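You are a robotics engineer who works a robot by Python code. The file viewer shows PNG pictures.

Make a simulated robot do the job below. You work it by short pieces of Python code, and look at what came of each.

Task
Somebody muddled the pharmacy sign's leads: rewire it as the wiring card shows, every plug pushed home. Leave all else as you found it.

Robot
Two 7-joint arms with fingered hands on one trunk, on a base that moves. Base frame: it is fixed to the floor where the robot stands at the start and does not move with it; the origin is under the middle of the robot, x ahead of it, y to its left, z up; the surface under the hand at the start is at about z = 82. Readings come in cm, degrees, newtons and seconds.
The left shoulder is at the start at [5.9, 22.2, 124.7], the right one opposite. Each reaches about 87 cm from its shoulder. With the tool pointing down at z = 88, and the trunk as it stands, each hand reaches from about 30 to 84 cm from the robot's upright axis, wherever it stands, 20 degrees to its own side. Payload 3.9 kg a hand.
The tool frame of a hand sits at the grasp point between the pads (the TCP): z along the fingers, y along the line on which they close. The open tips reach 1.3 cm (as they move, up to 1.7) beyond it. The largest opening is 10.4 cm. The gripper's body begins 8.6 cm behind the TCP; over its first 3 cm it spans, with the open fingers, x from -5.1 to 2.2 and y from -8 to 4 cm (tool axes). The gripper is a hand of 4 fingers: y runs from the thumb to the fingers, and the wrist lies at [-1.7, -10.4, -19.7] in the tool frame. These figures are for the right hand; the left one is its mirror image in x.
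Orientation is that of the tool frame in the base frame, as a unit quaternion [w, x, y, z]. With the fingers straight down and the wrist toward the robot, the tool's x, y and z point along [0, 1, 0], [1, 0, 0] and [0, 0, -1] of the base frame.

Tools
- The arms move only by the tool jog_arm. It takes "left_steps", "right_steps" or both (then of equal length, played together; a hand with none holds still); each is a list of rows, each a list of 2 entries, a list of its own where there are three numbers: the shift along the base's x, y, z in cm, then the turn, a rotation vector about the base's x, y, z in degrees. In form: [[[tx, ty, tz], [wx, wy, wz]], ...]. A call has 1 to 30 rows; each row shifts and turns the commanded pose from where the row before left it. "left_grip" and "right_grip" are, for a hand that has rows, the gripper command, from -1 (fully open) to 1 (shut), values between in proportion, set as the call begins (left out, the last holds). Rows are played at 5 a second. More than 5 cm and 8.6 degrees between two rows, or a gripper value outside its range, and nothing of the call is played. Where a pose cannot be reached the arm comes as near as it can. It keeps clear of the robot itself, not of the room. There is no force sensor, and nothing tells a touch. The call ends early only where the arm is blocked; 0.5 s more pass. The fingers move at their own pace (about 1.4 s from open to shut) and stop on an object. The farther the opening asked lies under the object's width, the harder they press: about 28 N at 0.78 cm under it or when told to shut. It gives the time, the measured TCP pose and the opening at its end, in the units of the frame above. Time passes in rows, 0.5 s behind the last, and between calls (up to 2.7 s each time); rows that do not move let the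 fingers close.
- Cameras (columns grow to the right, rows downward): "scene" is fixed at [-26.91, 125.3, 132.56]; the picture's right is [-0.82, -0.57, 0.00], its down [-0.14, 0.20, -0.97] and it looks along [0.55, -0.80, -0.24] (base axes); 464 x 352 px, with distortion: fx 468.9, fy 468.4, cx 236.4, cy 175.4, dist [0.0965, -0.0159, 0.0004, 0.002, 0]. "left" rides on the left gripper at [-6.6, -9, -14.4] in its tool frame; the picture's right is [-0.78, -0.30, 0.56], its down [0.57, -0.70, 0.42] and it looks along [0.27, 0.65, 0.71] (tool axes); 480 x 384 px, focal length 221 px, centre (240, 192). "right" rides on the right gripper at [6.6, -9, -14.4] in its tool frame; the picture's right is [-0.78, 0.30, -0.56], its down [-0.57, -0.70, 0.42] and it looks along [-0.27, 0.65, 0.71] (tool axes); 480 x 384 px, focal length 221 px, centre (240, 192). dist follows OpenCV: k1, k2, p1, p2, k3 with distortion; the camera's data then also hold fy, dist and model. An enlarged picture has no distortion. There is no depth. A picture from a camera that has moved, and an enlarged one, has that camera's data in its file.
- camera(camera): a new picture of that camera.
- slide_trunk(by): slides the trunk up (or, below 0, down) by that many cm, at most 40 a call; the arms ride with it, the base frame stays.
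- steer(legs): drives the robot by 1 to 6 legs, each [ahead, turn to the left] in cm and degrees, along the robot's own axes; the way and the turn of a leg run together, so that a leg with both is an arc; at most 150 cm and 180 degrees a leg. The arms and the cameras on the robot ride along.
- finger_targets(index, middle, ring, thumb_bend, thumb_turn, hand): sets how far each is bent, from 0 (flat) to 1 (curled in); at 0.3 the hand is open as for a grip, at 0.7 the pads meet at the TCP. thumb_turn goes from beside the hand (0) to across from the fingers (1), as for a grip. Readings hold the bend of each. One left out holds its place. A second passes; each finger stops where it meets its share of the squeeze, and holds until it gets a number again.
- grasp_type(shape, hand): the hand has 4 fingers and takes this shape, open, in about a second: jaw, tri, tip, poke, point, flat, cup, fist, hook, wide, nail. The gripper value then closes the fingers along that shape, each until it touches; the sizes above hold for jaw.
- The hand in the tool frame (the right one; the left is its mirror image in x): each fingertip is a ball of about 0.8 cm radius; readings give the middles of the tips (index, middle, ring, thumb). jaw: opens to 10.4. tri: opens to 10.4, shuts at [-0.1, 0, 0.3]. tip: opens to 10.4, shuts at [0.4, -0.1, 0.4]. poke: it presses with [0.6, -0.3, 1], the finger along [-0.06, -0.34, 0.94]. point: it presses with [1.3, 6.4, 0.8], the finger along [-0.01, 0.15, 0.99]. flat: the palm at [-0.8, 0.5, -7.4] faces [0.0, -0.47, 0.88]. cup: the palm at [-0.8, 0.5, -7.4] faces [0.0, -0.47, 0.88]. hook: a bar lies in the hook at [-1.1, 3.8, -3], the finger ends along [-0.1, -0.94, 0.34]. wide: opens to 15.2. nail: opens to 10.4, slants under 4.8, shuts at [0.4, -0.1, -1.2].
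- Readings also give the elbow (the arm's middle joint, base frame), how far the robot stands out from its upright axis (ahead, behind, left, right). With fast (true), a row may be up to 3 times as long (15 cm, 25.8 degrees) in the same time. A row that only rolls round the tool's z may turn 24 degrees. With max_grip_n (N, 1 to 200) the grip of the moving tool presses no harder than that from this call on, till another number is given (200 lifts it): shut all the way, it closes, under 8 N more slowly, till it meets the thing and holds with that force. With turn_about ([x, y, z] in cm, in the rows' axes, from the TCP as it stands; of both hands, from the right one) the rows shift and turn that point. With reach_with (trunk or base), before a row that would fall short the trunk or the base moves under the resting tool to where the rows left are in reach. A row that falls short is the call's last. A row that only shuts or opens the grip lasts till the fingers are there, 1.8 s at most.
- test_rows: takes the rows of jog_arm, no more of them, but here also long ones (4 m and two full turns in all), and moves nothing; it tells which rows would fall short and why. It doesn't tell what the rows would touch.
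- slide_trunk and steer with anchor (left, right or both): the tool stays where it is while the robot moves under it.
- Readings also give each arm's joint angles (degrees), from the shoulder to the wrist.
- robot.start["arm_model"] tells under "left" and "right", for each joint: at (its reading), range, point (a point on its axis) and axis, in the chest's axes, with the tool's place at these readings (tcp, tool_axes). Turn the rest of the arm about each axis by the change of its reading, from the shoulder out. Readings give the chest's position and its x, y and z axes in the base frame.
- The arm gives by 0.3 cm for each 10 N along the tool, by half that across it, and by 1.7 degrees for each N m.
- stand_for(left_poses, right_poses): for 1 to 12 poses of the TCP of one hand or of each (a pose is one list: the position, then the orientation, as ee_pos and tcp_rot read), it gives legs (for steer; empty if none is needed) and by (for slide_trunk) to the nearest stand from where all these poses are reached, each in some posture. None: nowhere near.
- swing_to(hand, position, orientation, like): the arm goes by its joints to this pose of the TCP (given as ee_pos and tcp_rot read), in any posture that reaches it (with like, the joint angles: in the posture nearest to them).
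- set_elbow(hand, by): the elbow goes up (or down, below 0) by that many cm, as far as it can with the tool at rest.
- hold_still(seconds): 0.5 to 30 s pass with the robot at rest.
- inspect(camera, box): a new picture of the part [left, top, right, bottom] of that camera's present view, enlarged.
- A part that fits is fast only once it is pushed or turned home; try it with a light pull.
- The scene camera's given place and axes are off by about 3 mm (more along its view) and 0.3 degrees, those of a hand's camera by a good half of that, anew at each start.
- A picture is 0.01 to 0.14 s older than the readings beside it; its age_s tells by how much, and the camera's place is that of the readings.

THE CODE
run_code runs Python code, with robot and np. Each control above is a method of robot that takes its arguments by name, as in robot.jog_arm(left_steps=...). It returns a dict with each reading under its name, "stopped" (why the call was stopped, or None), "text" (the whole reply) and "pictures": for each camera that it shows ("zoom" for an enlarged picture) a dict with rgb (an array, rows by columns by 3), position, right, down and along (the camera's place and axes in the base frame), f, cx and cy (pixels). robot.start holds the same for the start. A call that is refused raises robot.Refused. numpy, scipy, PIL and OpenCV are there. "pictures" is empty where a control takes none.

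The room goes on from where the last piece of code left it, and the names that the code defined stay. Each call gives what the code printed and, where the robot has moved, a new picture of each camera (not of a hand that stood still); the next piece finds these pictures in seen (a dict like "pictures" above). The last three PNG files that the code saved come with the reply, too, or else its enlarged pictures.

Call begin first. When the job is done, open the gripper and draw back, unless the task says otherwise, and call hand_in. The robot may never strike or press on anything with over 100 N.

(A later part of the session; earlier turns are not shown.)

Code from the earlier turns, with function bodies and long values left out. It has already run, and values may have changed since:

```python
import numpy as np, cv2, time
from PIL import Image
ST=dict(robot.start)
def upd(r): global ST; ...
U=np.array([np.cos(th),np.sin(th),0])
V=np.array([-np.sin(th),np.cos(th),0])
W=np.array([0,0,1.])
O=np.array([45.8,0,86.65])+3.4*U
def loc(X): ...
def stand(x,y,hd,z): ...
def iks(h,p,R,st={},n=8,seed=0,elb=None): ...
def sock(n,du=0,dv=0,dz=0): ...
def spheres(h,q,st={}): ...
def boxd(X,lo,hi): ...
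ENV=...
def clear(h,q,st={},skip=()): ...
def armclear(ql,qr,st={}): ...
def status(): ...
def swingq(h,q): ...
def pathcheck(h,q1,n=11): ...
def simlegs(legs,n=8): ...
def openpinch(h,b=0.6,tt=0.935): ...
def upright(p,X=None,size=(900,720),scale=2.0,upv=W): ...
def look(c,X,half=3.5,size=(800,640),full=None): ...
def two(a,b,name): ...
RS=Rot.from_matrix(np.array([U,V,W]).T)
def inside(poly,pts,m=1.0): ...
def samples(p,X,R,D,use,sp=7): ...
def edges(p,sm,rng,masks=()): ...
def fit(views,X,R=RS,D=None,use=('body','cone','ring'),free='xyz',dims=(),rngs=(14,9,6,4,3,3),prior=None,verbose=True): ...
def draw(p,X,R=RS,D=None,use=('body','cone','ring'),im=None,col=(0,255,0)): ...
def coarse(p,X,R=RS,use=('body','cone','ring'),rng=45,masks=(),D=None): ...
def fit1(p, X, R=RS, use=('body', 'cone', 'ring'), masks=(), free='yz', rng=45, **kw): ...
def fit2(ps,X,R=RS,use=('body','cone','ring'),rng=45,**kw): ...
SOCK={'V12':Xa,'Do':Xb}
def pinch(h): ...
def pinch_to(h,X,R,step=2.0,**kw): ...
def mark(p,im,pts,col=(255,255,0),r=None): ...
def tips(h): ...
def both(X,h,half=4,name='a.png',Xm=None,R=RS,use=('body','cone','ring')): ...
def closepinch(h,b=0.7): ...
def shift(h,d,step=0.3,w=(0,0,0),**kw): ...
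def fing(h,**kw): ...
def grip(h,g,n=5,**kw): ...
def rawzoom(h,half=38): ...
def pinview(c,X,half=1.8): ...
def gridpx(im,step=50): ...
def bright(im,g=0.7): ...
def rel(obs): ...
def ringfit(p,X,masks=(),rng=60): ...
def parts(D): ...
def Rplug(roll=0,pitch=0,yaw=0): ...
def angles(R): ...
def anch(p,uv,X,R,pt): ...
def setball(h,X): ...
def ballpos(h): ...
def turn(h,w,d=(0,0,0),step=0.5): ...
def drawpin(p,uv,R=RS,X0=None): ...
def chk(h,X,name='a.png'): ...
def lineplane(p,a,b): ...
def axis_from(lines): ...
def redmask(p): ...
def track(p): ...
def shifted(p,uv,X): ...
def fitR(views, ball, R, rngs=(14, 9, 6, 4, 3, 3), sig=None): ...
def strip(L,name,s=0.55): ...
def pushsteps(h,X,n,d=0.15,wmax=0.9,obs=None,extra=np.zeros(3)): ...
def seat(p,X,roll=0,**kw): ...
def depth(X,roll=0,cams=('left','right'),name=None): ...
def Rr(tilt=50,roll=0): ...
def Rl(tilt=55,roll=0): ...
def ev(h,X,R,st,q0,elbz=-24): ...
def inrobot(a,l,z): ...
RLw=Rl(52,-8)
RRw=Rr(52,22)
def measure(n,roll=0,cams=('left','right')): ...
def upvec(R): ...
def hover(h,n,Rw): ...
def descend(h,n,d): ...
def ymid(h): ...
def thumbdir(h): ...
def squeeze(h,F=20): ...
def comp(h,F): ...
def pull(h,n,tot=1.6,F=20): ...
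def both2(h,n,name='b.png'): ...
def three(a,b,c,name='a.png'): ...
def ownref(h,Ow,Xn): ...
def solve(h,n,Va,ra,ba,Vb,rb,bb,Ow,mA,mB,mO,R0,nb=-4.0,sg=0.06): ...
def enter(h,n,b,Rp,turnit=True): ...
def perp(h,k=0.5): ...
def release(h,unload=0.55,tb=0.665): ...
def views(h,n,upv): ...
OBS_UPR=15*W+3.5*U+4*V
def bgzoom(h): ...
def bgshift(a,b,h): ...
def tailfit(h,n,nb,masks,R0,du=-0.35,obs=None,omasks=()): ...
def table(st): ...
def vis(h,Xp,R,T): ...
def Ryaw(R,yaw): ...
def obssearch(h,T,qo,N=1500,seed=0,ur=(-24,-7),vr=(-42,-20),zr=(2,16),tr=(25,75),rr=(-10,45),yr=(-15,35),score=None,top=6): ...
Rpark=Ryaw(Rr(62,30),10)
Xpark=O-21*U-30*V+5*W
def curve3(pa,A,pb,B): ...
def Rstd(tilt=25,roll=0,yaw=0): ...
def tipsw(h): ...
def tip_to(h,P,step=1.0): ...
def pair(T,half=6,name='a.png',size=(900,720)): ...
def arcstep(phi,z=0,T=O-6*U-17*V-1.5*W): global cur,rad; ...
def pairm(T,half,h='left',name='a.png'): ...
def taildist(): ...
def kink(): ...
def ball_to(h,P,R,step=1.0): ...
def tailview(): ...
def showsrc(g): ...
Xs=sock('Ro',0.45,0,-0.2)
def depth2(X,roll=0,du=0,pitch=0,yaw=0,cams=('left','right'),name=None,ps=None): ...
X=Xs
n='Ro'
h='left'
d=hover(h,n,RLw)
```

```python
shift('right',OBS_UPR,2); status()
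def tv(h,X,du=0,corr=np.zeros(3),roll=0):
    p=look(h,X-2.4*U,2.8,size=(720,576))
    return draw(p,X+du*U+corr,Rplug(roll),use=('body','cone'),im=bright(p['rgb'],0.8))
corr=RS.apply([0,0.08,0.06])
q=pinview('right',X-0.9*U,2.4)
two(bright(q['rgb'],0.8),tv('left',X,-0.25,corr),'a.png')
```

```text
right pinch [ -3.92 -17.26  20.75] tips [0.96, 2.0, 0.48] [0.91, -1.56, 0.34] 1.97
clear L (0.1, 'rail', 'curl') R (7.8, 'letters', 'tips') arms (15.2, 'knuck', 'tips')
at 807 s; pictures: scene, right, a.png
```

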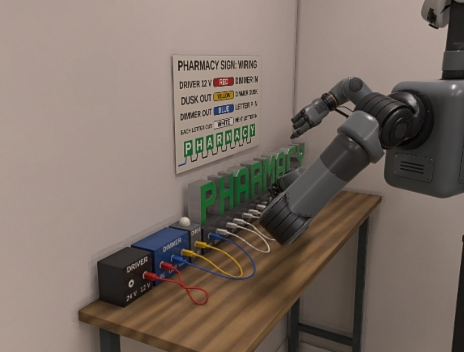

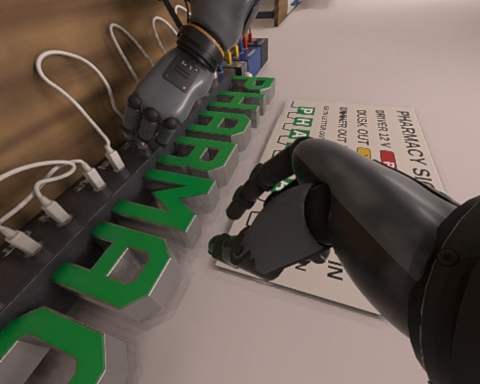

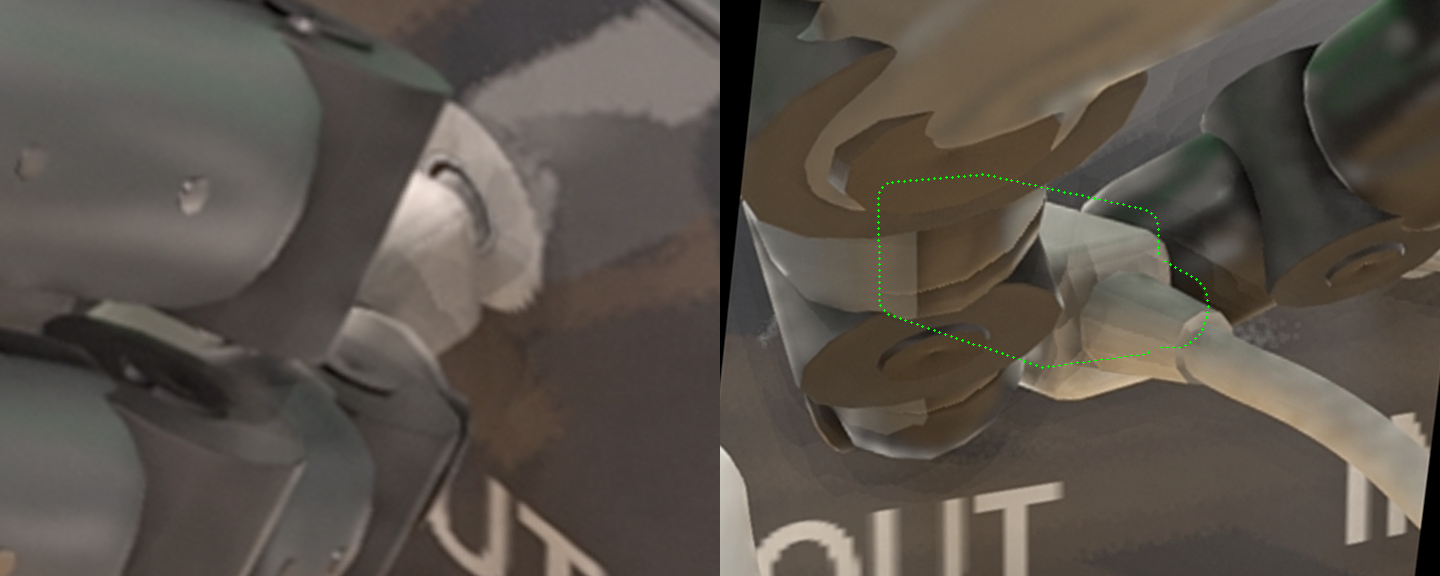

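```python
shift(h,0.25*W+0.15*V,0.15)
L=[pinview('right',X-0.6*U)]+pushsteps('left',X,4,d=0.15,wmax=1.0)
strip(L+[tv('left',X,0,corr)],'a.png',0.5)
```

```text
left pinch [-1.27 -1.92 -0.17] tips [-0.83, 0.85, 0.27] [-0.77, -1.43, 0.37] 0.8
0 [-1.33 -2.   -0.05] 0.8 0.7 0.68 [-0.83, 0.85, 0.27] [-0.91, -1.41, 0.36]
1 [-1.33 -2.   -0.05] 0.8 0.7 0.68 [-0.83, 0.85, 0.27] [-0.91, -1.41, 0.36]
2 [-1.31 -2.   -0.07] 0.76 0.7 0.68 [-0.83, 0.85, 0.27] [-0.91, -1.41, 0.36]
3 [-1.27 -2.01 -0.13] 0.76 0.7 0.68 [-0.83, 0.85, 0.27] [-0.91, -1.41, 0.36]
at 810 s; pictures: scene, a.png
```

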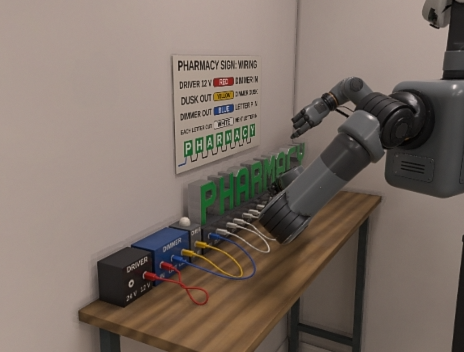

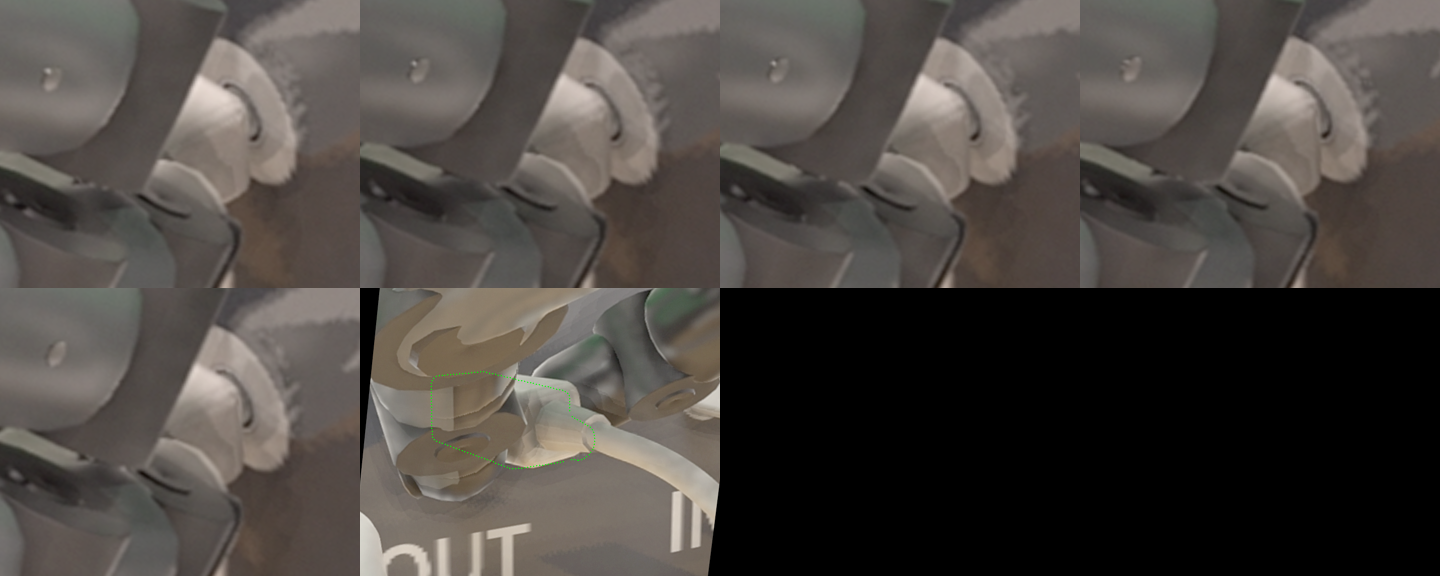

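```python
shift(h,-0.2*W+0.08*V,0.15)
L=[pinview('right',X-0.6*U)]+pushsteps('left',X,2,d=0.15,wmax=1.0)
Image.fromarray(np.vstack([np.hstack([bright(L[0]['rgb'],0.8),bright(L[1]['rgb'],0.8)]),np.hstack([bright(L[2]['rgb'],0.8),tv('left',X,0,corr)])])).save('a.png')
```

```text
left pinch [-1.34 -1.99 -0.27] tips [-0.77, 0.9, 0.23] [-0.91, -1.41, 0.36] 0.76
0 [-1.14 -2.   -0.29] 0.75 0.7 0.68 [-0.77, 0.9, 0.23] [-0.91, -1.41, 0.36]
1 [-0.91 -1.89 -0.23] 0.75 0.7 0.68 [-0.77, 0.9, 0.23] [-0.91, -1.41, 0.36]
at 813 s; pictures: scene, a.png
```

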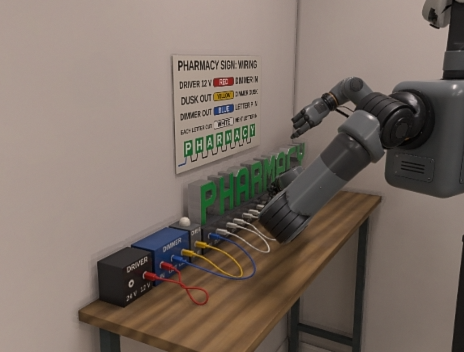

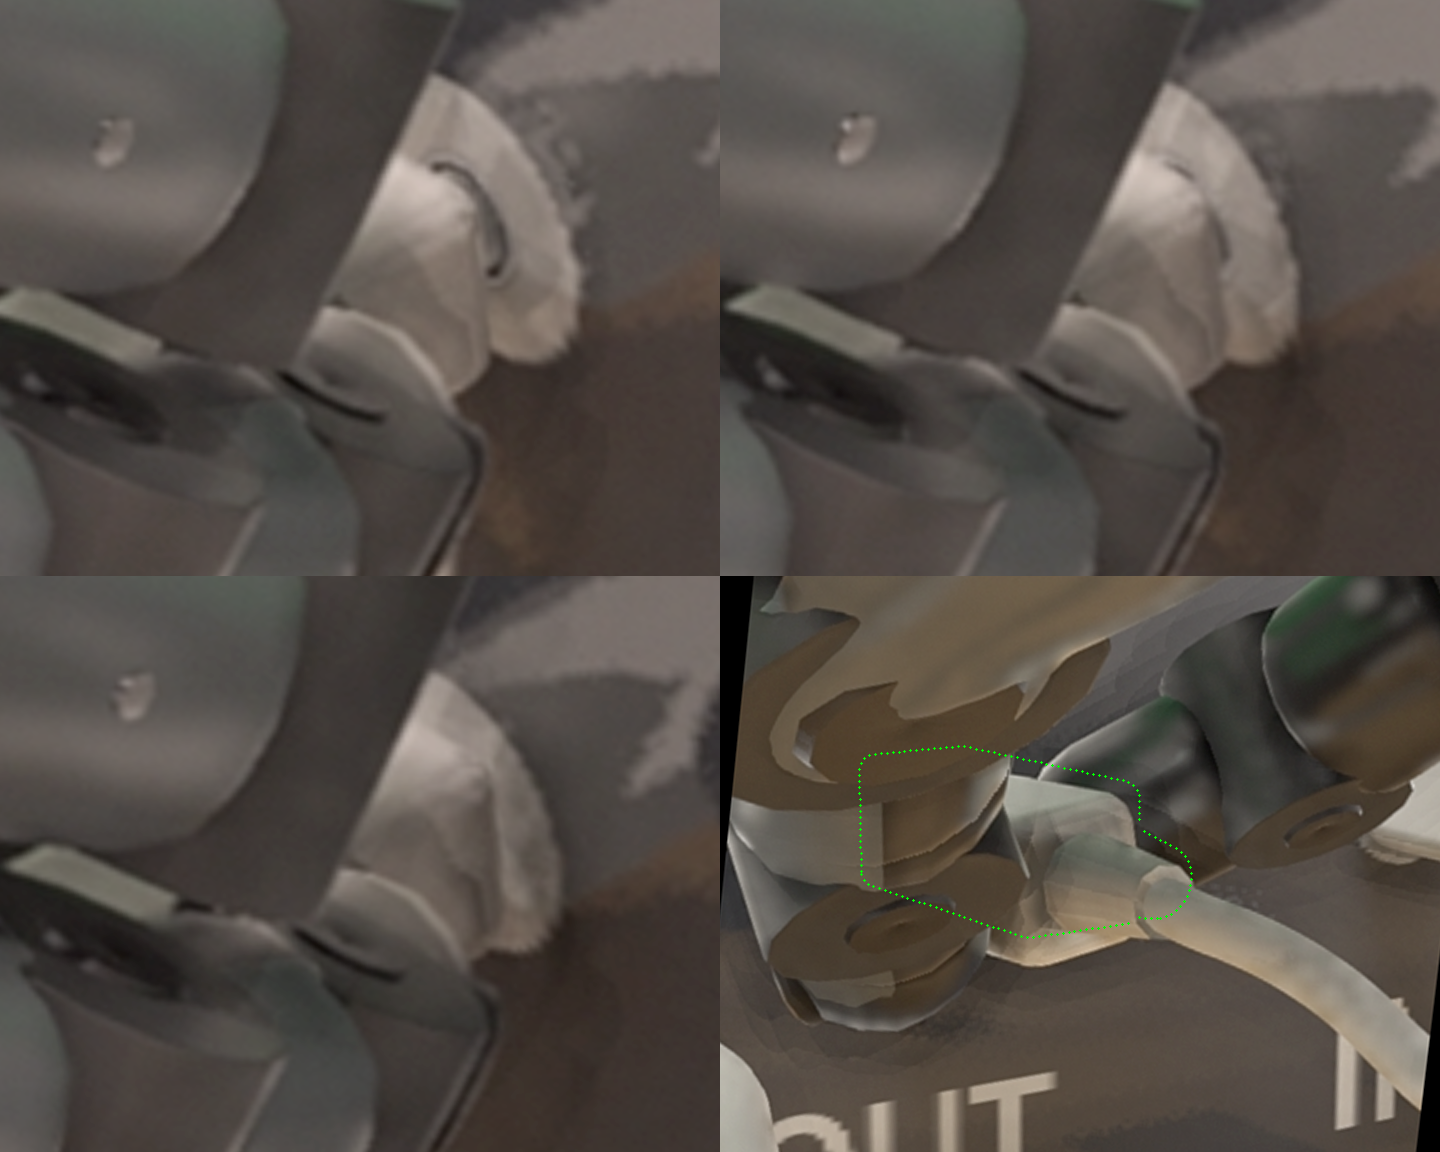

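```python
L=[pinview('right',X-0.6*U)]+pushsteps('left',X,2,d=0.12,wmax=1.0)
strip(L,'b.png',0.6)
release(h,unload=0.75)
shift('right',-OBS_UPR,2); status()
ims=depth2(X,0,name='Ro'); two(*ims,'a.png')
```

```text
0 [-0.91 -1.96 -0.25] 0.75 0.71 0.68 [-0.77, 0.9, 0.23] [-0.91, -1.41, 0.36]
1 [-0.88 -1.97 -0.24] 0.75 0.71 0.68 [-0.83, 0.76, 0.16] [-0.91, -1.41, 0.36]
left pinch [-0.92 -1.92 -0.13] tips [-0.76, 0.91, 0.27] [-0.84, -1.36, 0.48] 0.76
{'index': 0.61, 'thumb_bend': 0.665} [0.61, 0.95, 0.97, 0.68, 0.96] [-0.88, 2.05, 0.44] [-0.78, -1.51, 0.49] 1.93 pinch [-1.05 -1.82 -0.15]
left pinch [-1.33 -2.    0.16] tips [-0.88, 2.05, 0.44] [-0.78, -1.51, 0.49] 1.99
left pinch [-2.96 -1.51  3.18] tips [-0.88, 2.05, 0.44] [-0.88, -1.33, 0.38] 1.73
right pinch [ -7.72 -21.28   6.06] tips [0.96, 2.0, 0.48] [0.91, -1.56, 0.34] 1.97
clear L (1.5, 'rail', 'tips') R (6.7, 'rail', 'tips') arms (9.1, 'knuck', 'knuck')
res [0.001, 0.001]
res [0.007, 0.007]
res [0.014, 0.014]
Ro middle [-1.54 -0.04  0.02] front [-0.22  0.01  0.02] tail [-3.86 -0.13  0.02]
at 822 s; pictures: scene, right, left, b.png, a.png
```

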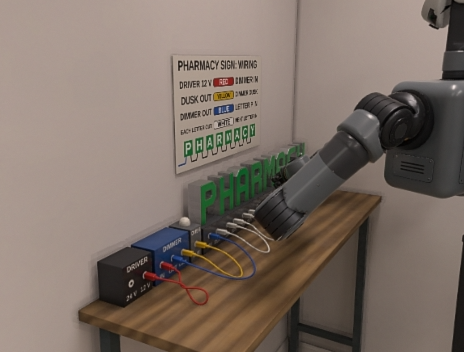

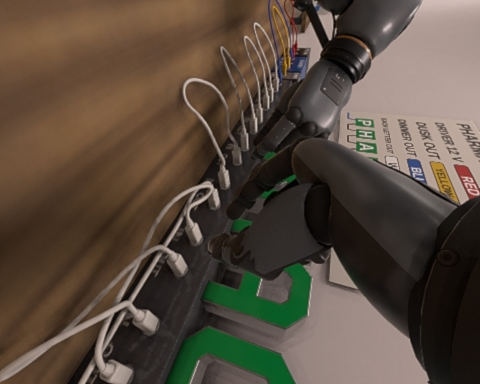

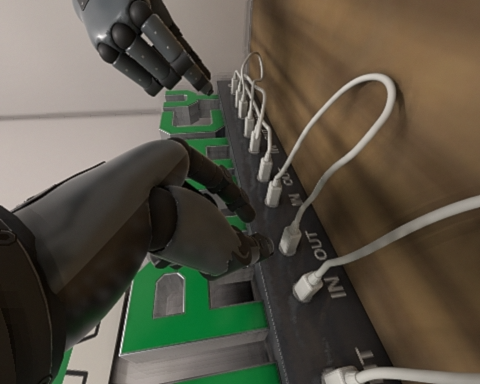

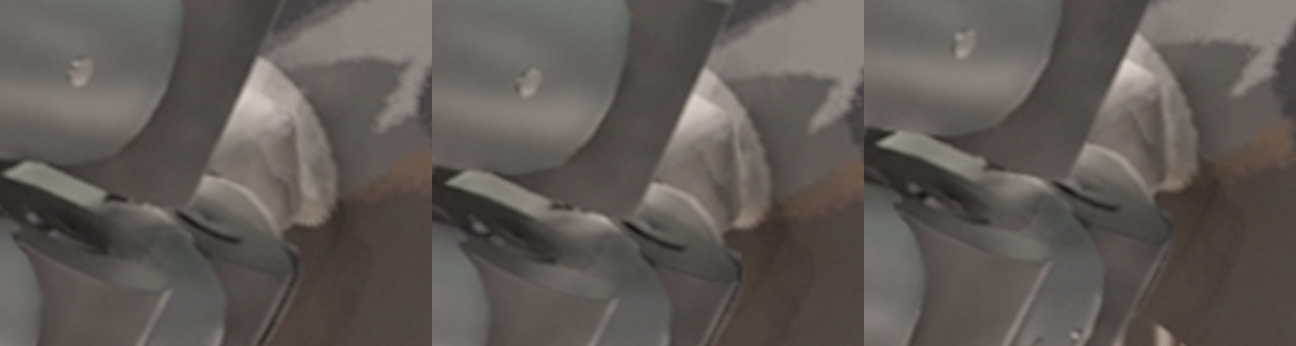

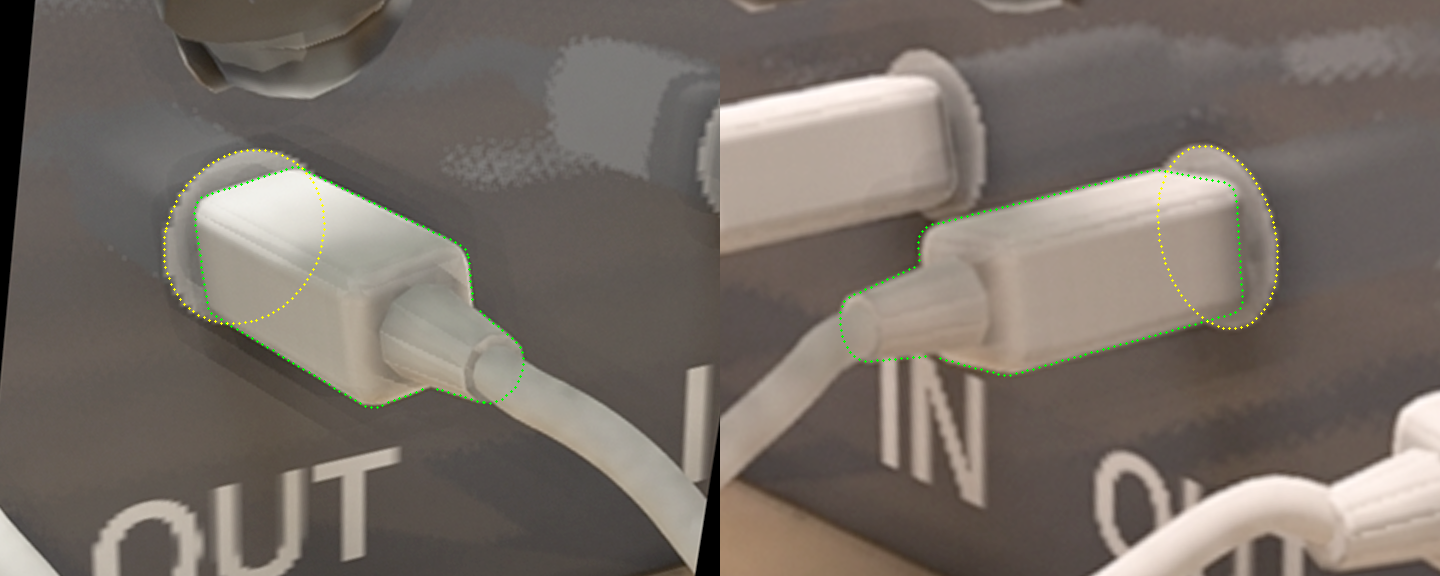

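```python
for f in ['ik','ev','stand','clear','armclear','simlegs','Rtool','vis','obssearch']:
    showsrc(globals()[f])
print({k:ST[k] for k in ST if k not in('text','pictures')})
print(O,U,V, loc(Xpark))
shift('left',-3*U+4*W,1.5)
pinch_to('right',Xpark+4*W,Rpark); status()
pinch_to('left',O+RS.apply([-12,-8,9]),Rl(50,-5)); status()
pair(O+RS.apply([-6,-25,-2]),17,size=(960,768));
```

```text
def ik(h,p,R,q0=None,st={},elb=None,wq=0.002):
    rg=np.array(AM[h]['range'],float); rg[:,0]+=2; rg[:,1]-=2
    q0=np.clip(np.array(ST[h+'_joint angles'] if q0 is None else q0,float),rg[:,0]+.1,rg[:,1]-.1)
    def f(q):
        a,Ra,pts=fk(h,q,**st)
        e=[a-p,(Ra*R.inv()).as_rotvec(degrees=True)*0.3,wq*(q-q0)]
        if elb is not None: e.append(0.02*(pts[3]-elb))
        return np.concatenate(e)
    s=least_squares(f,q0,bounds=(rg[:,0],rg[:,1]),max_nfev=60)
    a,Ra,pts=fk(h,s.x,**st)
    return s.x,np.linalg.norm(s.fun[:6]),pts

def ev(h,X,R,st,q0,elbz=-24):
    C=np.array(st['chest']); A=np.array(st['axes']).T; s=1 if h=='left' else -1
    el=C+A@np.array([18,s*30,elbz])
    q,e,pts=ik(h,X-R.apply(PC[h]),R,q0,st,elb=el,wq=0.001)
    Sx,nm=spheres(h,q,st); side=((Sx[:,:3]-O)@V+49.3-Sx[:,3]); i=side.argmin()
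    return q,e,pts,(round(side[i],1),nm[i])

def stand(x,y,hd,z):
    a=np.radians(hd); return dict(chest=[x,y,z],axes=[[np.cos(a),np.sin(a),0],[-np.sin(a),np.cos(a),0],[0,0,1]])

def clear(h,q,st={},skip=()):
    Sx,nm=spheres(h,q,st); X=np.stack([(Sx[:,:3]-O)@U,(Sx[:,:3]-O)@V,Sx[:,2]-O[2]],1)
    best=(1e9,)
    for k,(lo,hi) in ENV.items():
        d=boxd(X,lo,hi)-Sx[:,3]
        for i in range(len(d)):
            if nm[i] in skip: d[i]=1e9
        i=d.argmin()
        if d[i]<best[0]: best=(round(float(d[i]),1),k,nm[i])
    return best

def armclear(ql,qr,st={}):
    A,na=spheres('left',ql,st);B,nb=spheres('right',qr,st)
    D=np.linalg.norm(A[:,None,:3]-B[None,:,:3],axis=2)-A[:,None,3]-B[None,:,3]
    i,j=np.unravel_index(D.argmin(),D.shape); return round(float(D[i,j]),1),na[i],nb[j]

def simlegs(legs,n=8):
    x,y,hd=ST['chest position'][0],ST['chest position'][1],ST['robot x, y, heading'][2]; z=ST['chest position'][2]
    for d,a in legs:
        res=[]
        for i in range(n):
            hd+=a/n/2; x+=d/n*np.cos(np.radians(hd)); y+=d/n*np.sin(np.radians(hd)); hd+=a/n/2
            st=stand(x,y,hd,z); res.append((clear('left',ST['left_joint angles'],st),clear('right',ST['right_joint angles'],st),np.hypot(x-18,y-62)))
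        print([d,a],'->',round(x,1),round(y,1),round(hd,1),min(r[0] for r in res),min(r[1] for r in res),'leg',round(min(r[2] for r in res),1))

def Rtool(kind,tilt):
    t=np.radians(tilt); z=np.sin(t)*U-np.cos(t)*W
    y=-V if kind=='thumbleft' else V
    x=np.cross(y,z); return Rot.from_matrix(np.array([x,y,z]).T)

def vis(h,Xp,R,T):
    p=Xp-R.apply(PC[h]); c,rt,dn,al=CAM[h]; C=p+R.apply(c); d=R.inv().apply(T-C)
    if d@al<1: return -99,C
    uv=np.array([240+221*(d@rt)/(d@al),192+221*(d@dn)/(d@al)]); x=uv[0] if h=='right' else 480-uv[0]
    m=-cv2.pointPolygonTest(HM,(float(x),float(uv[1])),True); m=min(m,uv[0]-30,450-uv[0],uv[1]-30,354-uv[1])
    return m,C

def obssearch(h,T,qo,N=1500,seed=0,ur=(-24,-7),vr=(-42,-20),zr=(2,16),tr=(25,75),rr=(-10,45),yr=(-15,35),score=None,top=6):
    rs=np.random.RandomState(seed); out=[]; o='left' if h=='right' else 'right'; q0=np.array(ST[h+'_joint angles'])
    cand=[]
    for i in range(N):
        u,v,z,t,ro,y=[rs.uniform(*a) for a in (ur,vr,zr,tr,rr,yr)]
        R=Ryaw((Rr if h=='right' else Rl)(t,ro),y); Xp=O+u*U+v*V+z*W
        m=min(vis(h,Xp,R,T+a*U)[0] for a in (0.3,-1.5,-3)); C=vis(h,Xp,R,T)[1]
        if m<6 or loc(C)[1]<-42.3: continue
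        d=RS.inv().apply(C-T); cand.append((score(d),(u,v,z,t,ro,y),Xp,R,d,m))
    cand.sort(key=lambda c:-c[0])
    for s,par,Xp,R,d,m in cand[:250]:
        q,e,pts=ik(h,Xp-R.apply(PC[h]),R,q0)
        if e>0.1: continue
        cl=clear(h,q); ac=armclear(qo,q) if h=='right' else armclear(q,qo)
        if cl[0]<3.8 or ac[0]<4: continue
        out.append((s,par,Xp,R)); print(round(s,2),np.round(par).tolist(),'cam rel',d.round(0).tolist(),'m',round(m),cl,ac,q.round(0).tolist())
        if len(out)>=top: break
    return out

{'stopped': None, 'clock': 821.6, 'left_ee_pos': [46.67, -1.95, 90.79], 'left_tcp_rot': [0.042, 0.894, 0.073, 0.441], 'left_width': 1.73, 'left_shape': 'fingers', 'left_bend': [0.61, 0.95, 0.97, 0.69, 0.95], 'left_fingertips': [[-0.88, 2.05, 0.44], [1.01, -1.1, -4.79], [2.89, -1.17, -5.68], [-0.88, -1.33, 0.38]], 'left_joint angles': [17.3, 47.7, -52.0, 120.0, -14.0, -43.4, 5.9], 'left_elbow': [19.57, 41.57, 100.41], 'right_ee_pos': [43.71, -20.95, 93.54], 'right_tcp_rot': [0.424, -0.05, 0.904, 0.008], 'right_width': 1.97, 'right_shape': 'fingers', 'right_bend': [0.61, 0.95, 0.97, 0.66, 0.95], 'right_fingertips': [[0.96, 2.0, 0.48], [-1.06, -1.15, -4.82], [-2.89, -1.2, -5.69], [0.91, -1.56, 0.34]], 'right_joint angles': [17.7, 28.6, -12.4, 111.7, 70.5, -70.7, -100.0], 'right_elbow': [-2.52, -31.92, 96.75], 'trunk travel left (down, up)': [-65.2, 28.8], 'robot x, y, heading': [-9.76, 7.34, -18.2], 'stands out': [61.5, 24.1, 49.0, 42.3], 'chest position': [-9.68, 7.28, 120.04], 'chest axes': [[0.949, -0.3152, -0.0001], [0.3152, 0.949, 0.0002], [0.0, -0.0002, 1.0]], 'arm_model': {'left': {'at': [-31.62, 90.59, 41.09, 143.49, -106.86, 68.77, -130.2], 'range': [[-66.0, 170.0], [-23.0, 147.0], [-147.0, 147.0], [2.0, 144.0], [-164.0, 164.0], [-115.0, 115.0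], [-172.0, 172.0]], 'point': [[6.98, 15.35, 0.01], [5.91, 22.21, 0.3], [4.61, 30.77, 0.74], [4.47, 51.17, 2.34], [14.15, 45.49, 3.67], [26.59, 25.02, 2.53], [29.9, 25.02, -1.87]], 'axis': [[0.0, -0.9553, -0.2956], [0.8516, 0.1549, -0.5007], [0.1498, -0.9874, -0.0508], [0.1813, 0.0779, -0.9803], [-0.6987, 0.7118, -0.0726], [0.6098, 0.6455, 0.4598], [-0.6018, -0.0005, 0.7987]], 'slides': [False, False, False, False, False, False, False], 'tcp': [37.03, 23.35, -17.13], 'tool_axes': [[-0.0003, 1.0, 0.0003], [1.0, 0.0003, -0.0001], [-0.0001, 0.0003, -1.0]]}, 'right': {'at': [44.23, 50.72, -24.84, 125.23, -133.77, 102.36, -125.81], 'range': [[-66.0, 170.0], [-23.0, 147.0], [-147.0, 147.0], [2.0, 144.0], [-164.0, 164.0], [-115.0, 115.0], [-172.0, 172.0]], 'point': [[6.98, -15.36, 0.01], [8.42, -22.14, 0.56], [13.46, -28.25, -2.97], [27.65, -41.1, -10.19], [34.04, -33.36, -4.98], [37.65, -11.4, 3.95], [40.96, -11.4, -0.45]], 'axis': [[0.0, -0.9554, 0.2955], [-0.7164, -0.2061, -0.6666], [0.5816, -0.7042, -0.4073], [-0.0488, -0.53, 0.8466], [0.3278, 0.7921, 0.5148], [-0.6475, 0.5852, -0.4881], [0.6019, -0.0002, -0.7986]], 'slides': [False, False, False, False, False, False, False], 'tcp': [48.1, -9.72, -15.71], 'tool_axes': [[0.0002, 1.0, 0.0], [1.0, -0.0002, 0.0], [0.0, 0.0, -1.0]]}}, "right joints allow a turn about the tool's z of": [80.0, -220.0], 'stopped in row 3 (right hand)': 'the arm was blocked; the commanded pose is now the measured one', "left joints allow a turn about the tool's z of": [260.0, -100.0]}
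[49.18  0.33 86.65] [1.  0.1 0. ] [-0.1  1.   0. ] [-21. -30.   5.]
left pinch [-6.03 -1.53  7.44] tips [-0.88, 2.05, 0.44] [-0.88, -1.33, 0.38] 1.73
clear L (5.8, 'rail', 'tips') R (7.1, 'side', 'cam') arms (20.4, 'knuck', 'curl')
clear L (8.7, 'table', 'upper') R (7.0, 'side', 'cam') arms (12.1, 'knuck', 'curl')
at 827 s; pictures: scene, right, left, a.png
```

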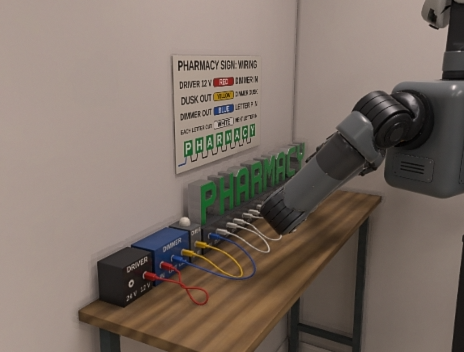

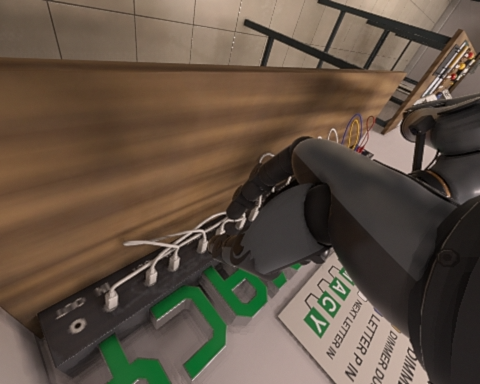

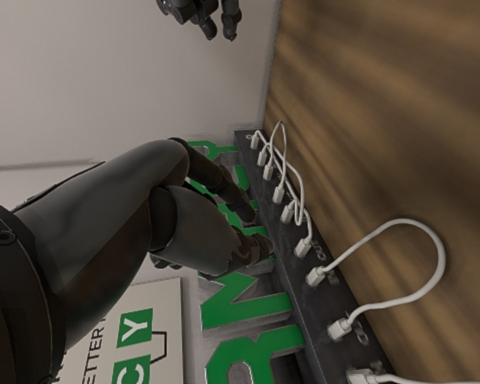

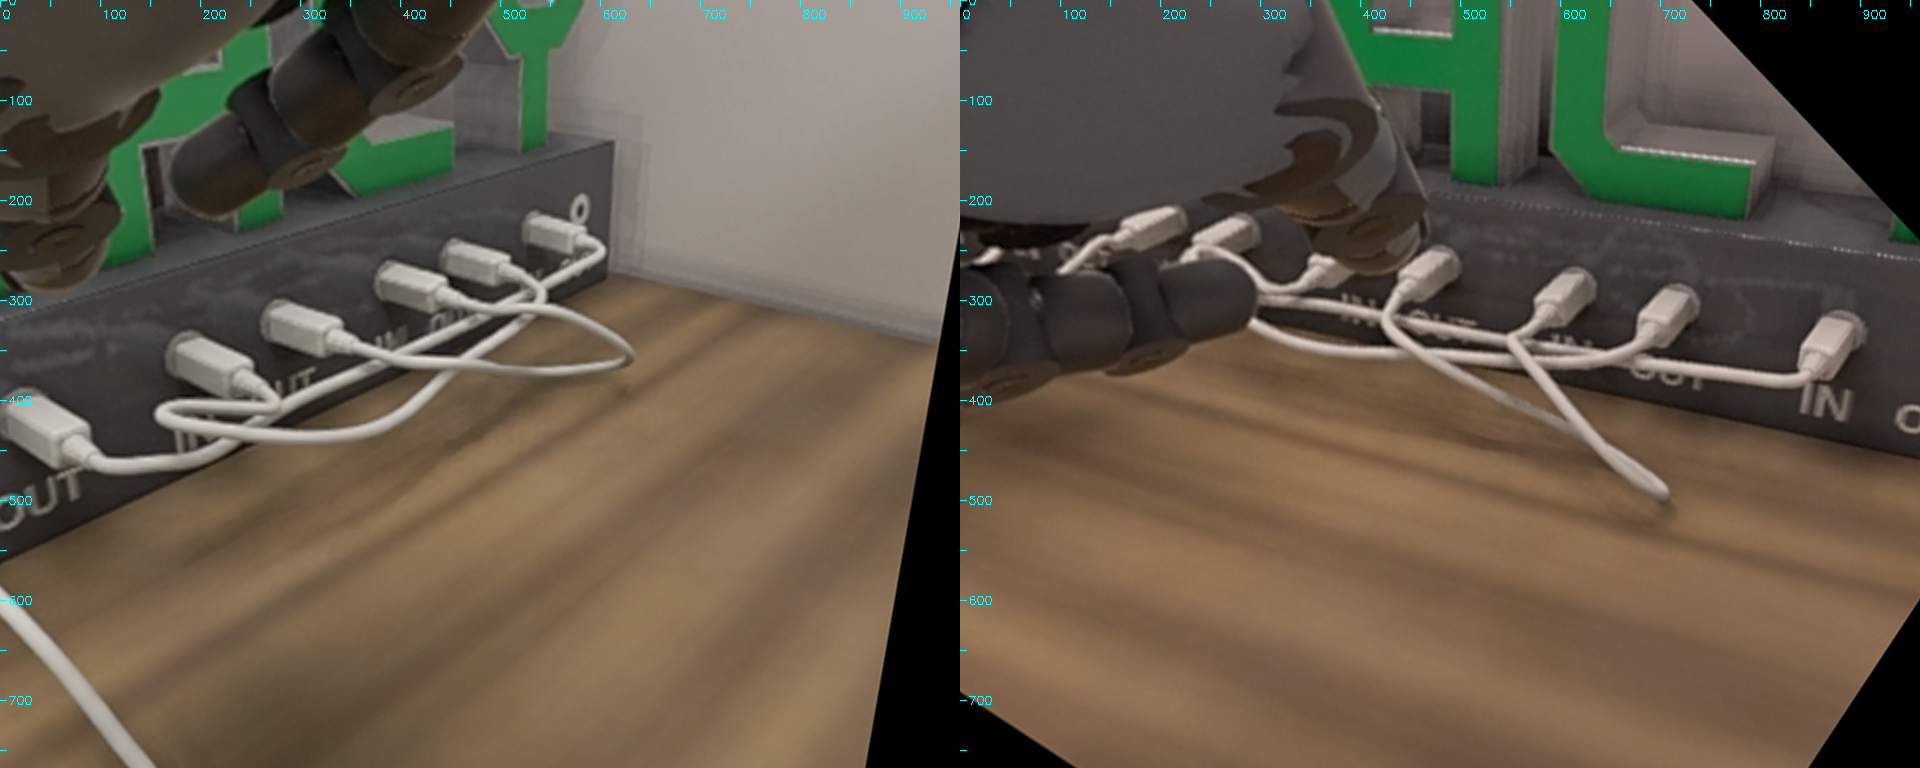

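```python
print(ENV)
Xy=sock('Yi',0.45,0,-0.2); Xb=sock('Bi',0.45,0,-0.2)
ql=np.array(ST['left_joint angles']); qr=np.array(ST['right_joint angles'])
for (x,y,hd,z) in [(-9.68,7.28,-18.2,120),(-8,6,-20,120),(-6,5,-22,120),(-6,5,-22,115),(-4,4,-25,118),(-6,8,-25,120)]:
    st=stand(x,y,hd,z); print('stand',x,y,hd,z)
    for h,Xp,R,nm in [('left',Xy-1.5*U,RLw,'L Yi'),('left',Xb-1.5*U,RLw,'L Bi'),('right',Xb-1.5*U,RRw,'R Bi'),('right',Xy-1.5*U,Rr(52,22),'R Yi22'),('right',Xy-1.5*U,Rr(52,32),'R Yi32'),('right',Xy-1.5*U,Rr(52,42),'R Yi42'),('right',Xy-16*U+3*V,Rr(52,32),'R front')]:
        q,e,pts,sd=ev(h,Xp,R,st,ql if h=='left' else qr)
        print('  ',nm,round(e,2),q.round(0).tolist(),sd,clear(h,q,st,skip=('tips','curl')),'elbow',loc(pts[3]).round(0))
```

```text
{'front': ([8.4, -200, -100], [50, 200, 200]), 'side': ([-300, -100, -100], [50, -49.3, 200]), 'letters': ([1.8, -45, 0], [9, 36, 14.5]), 'rail': ([0, -45, -5], [9, 70, 4.5]), 'table': ([-28.5, -47, -9], [9, 71, -4.6]), 'pillar': ([-160, 45, -100], [-110.5, 80, 200])}
stand -9.68 7.28 -18.2 120
   L Yi 0.2 [79.0, -21.0, -145.0, 14.0, 40.0, -19.0, 60.0] (np.float64(7.0), 'knuck') (2.4, 'rail', 'knuck') elbow [-28.   6.  23.]
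   L Bi 0.0 [28.0, 13.0, -52.0, 87.0, -19.0, -42.0, -2.0] (np.float64(26.3), 'knuck') (2.3, 'rail', 'knuck') elbow [-26.  27.   9.]
   R Bi 0.0 [24.0, 18.0, -27.0, 99.0, 42.0, -65.0, -104.0] (np.float64(18.7), 'upper') (2.0, 'rail', 'knuck') elbow [-50. -23.   9.]
   R Yi22 0.01 [32.0, 20.0, -2.0, 78.0, 55.0, -75.0, -133.0] (np.float64(2.2), 'fore') (2.0, 'rail', 'knuck') elbow [-47. -26.  12.]
   R Yi32 0.0 [29.0, 19.0, -6.0, 82.0, 46.0, -72.0, -132.0] (np.float64(4.3), 'cam') (2.0, 'rail', 'knuck') elbow [-47. -25.  11.]
   R Yi42 0.0 [27.0, 19.0, -11.0, 85.0, 36.0, -69.0, -131.0] (np.float64(5.8), 'cam') (2.0, 'rail', 'knuck') elbow [-48. -24.  10.]
   R front 0.0 [3.0, 16.0, 1.0, 116.0, 43.0, -83.0, -132.0] (np.float64(7.3), 'cam') (4.8, 'table', 'knuck') elbow [-59. -20.   6.]
stand -8 6 -20 120
   L Yi 0.02 [58.0, -12.0, -61.0, 33.0, -23.0, -32.0, 25.0] (np.float64(6.9), 'knuck') (2.3, 'rail', 'knuck') elbow [-25.   7.  19.]
   L Bi 0.0 [24.0, 17.0, -52.0, 93.0, -21.0, -44.0, -2.0] (np.float64(26.3), 'knuck') (2.3, 'rail', 'knuck') elbow [-25.  27.   8.]
   R Bi 0.0 [23.0, 18.0, -31.0, 102.0, 40.0, -64.0, -101.0] (np.float64(17.3), 'upper') (2.0, 'rail', 'knuck') elbow [-49. -24.   9.]
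   R Yi22 0.0 [29.0, 19.0, -5.0, 83.0, 55.0, -75.0, -130.0] (np.float64(2.2), 'fore') (2.0, 'rail', 'knuck') elbow [-47. -27.  11.]
   R Yi32 0.0 [27.0, 19.0, -9.0, 87.0, 45.0, -72.0, -129.0] (np.float64(4.3), 'cam') (2.0, 'rail', 'knuck') elbow [-48. -26.  10.]
   R Yi42 0.0 [26.0, 19.0, -14.0, 89.0, 35.0, -70.0, -128.0] (np.float64(5.8), 'cam') (2.0, 'rail', 'knuck') elbow [-48. -26.  10.]
   R front 0.0 [1.0, 17.0, -3.0, 119.0, 42.0, -82.0, -130.0] (np.float64(7.3), 'cam') (4.8, 'table', 'knuck') elbow [-60. -21.   6.]
stand -6 5 -22 120
   L Yi 0.02 [50.0, -8.0, -56.0, 47.0, -26.0, -39.0, 17.0] (np.float64(6.8), 'knuck') (2.3, 'rail', 'knuck') elbow [-23.   8.  15.]
   L Bi 0.0 [20.0, 21.0, -52.0, 99.0, -23.0, -47.0, 0.0] (np.float64(26.3), 'knuck') (2.3, 'rail', 'knuck') elbow [-23.  27.   8.]
   R Bi 0.0 [22.0, 18.0, -34.0, 105.0, 39.0, -64.0, -99.0] (np.float64(16.0), 'upper') (2.0, 'rail', 'knuck') elbow [-49. -25.   8.]
   R Yi22 0.0 [27.0, 19.0, -8.0, 87.0, 55.0, -75.0, -128.0] (np.float64(2.2), 'fore') (2.0, 'rail', 'knuck') elbow [-47. -27.  10.]
   R Yi32 0.0 [25.0, 19.0, -12.0, 91.0, 45.0, -72.0, -127.0] (np.float64(4.3), 'cam') (2.0, 'rail', 'knuck') elbow [-48. -27.  10.]
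   R Yi42 0.0 [24.0, 19.0, -17.0, 93.0, 35.0, -70.0, -126.0] (np.float64(5.8), 'cam') (2.0, 'rail', 'knuck') elbow [-48. -27.   9.]
   R front 0.01 [-1.0, 18.0, -6.0, 122.0, 42.0, -81.0, -129.0] (np.float64(7.3), 'cam') (4.8, 'table', 'knuck') elbow [-60. -22.   6.]
stand -6 5 -22 115
   L Yi 0.01 [50.0, -7.0, -53.0, 56.0, -20.0, -45.0, 8.0] (np.float64(6.8), 'knuck') (2.3, 'rail', 'knuck') elbow [-22.   8.  11.]
   L Bi 0.0 [22.0, 20.0, -49.0, 106.0, -17.0, -53.0, -7.0] (np.float64(26.3), 'knuck') (-0.2, 'table', 'upper') elbow [-23.  26.   3.]
   R Bi 0.0 [25.0, 17.0, -31.0, 109.0, 39.0, -71.0, -96.0] (np.float64(15.9), 'upper') (2.0, 'rail', 'knuck') elbow [-48. -25.   4.]
   R Yi22 0.0 [30.0, 19.0, -5.0, 92.0, 54.0, -80.0, -124.0] (np.float64(2.2), 'fore') (2.0, 'rail', 'knuck') elbow [-46. -28.   6.]
   R Yi32 0.0 [28.0, 19.0, -10.0, 95.0, 45.0, -79.0, -124.0] (np.float64(4.3), 'cam') (2.0, 'rail', 'knuck') elbow [-47. -27.   6.]
   R Yi42 0.0 [27.0, 19.0, -15.0, 97.0, 35.0, -77.0, -125.0] (np.float64(5.8), 'cam') (2.0, 'rail', 'knuck') elbow [-47. -27.   5.]
   R front 0.0 [3.0, 17.0, -3.0, 126.0, 43.0, -89.0, -125.0] (np.float64(7.3), 'cam') (4.8, 'table', 'knuck') elbow [-58. -23.   1.]
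stand -4 4 -25 118
   L Yi 0.01 [43.0, -2.0, -54.0, 63.0, -25.0, -47.0, 11.0] (np.float64(6.8), 'knuck') (2.3, 'rail', 'knuck') elbow [-20.   9.  11.]
   L Bi 0.0 [16.0, 25.0, -50.0, 108.0, -23.0, -52.0, -1.0] (np.float64(26.3), 'knuck') (2.3, 'rail', 'knuck') elbow [-21.  27.   6.]
   R Bi 0.0 [23.0, 18.0, -37.0, 109.0, 38.0, -66.0, -96.0] (np.float64(14.8), 'upper') (2.0, 'rail', 'knuck') elbow [-49. -26.   7.]
   R Yi22 0.0 [27.0, 18.0, -11.0, 92.0, 55.0, -77.0, -124.0] (np.float64(2.2), 'fore') (2.0, 'rail', 'knuck') elbow [-47. -29.   8.]
   R Yi32 0.0 [26.0, 18.0, -15.0, 96.0, 45.0, -75.0, -124.0] (np.float64(4.3), 'cam') (2.0, 'rail', 'knuck') elbow [-48. -28.   8.]
   R Yi42 0.0 [24.0, 18.0, -20.0, 98.0, 34.0, -73.0, -124.0] (np.float64(5.8), 'cam') (2.0, 'rail', 'knuck') elbow [-48. -28.   7.]
   R front 0.01 [-0.0, 19.0, -9.0, 126.0, 43.0, -83.0, -125.0] (np.float64(7.3), 'cam') (4.8, 'table', 'knuck') elbow [-60. -23.   4.]
stand -6 8 -25 120
   L Yi 0.02 [54.0, -9.0, -57.0, 40.0, -26.0, -37.0, 22.0] (np.float64(6.8), 'knuck') (2.3, 'rail', 'knuck') elbow [-23.   8.  17.]
   L Bi 0.0 [22.0, 20.0, -51.0, 96.0, -24.0, -48.0, 2.0] (np.float64(26.3), 'knuck') (2.3, 'rail', 'knuck') elbow [-22.  28.   8.]
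   R Bi 0.0 [24.0, 17.0, -33.0, 102.0, 43.0, -65.0, -104.0] (np.float64(18.8), 'upper') (2.0, 'rail', 'knuck') elbow [-50. -23.   9.]
   R Yi22 0.01 [32.0, 19.0, -8.0, 80.0, 57.0, -75.0, -132.0] (np.float64(2.2), 'fore') (2.0, 'rail', 'knuck') elbow [-47. -26.  12.]
   R Yi32 0.0 [30.0, 18.0, -12.0, 84.0, 48.0, -72.0, -132.0] (np.float64(4.3), 'cam') (2.0, 'rail', 'knuck') elbow [-47. -25.  11.]
   R Yi42 0.0 [28.0, 18.0, -17.0, 87.0, 38.0, -69.0, -131.0] (np.float64(5.8), 'cam') (2.0, 'rail', 'knuck') elbow [-48. -24.  10.]
   R front 0.0 [4.0, 18.0, -5.0, 117.0, 45.0, -82.0, -132.0] (np.float64(7.3), 'cam') (4.8, 'table', 'knuck') elbow [-59. -20.   6.]
at 827 s; pictures: none, as the robot has not moved
```

```python
shift('right',2*V,1)
r=upd(robot.steer(legs=[[3.5,-3]],anchor='both'))
print(r['stopped'],ST['robot x, y, heading'],ST['chest position'],loc(pinch('left')),loc(pinch('right')),ST['left_joint angles'],ST['right_joint angles']); status()
```

```text
right pinch [-20.73 -28.24   9.1 ] tips [0.96, 2.0, 0.48] [0.91, -1.56, 0.34] 1.97
None [-6.49, 5.94, -21.4] [-6.36, 6.11, 119.93] [-11.56  -7.81   8.78] [-20.65 -28.19   8.95] [22.0, 38.3, -62.4, 134.5, -17.5, -72.8, 4.2] [-9.6, 41.9, 2.4, 140.1, 73.9, -73.5, -129.5]
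clear L (8.1, 'table', 'upper') R (9.0, 'side', 'cam') arms (10.4, 'knuck', 'curl')
at 829 s; pictures: scene, right
```

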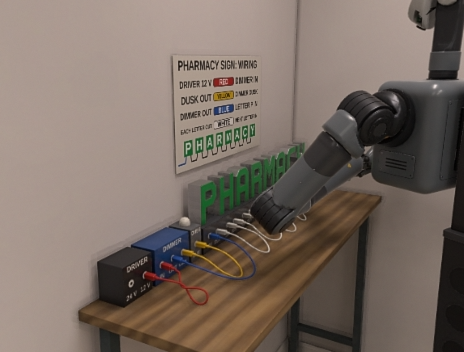

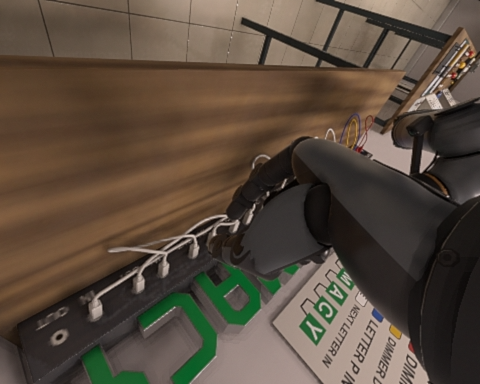

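```python
SOCK['Yi']=sock('Yi',0.45,0,-0.2); SOCK['Bi']=sock('Bi',0.45,0,-0.2)
pinch_to('right',O+RS.apply([-20,-32,8]),Rr(58,25)); status()
pinch_to('left',O+RS.apply([-6,-18,7]),RLw); status()
ims=measure('Yi'); ims2=depth2(SOCK['Yi'],name='Yi')
Image.fromarray(np.vstack([np.hstack(ims),np.hstack(ims2)])).save('a.png')
```

```text
clear L (8.1, 'table', 'upper') R (7.6, 'side', 'fore') arms (12.7, 'knuck', 'knuck')
clear L (5.6, 'rail', 'tips') R (7.6, 'side', 'fore') arms (7.4, 'knuck', 'curl')
Yi [  0.65 -37.27  -0.26] [0.06 0.06]
res [0.071, 0.071]
res [0.068, 0.068]
res [0.078, 0.078]
Yi middle [-1.44  0.03 -0.03] front [-0.18 -0.04  0.02] tail [-3.68  0.16 -0.11]
at 833 s; pictures: scene, right, left, a.png
```

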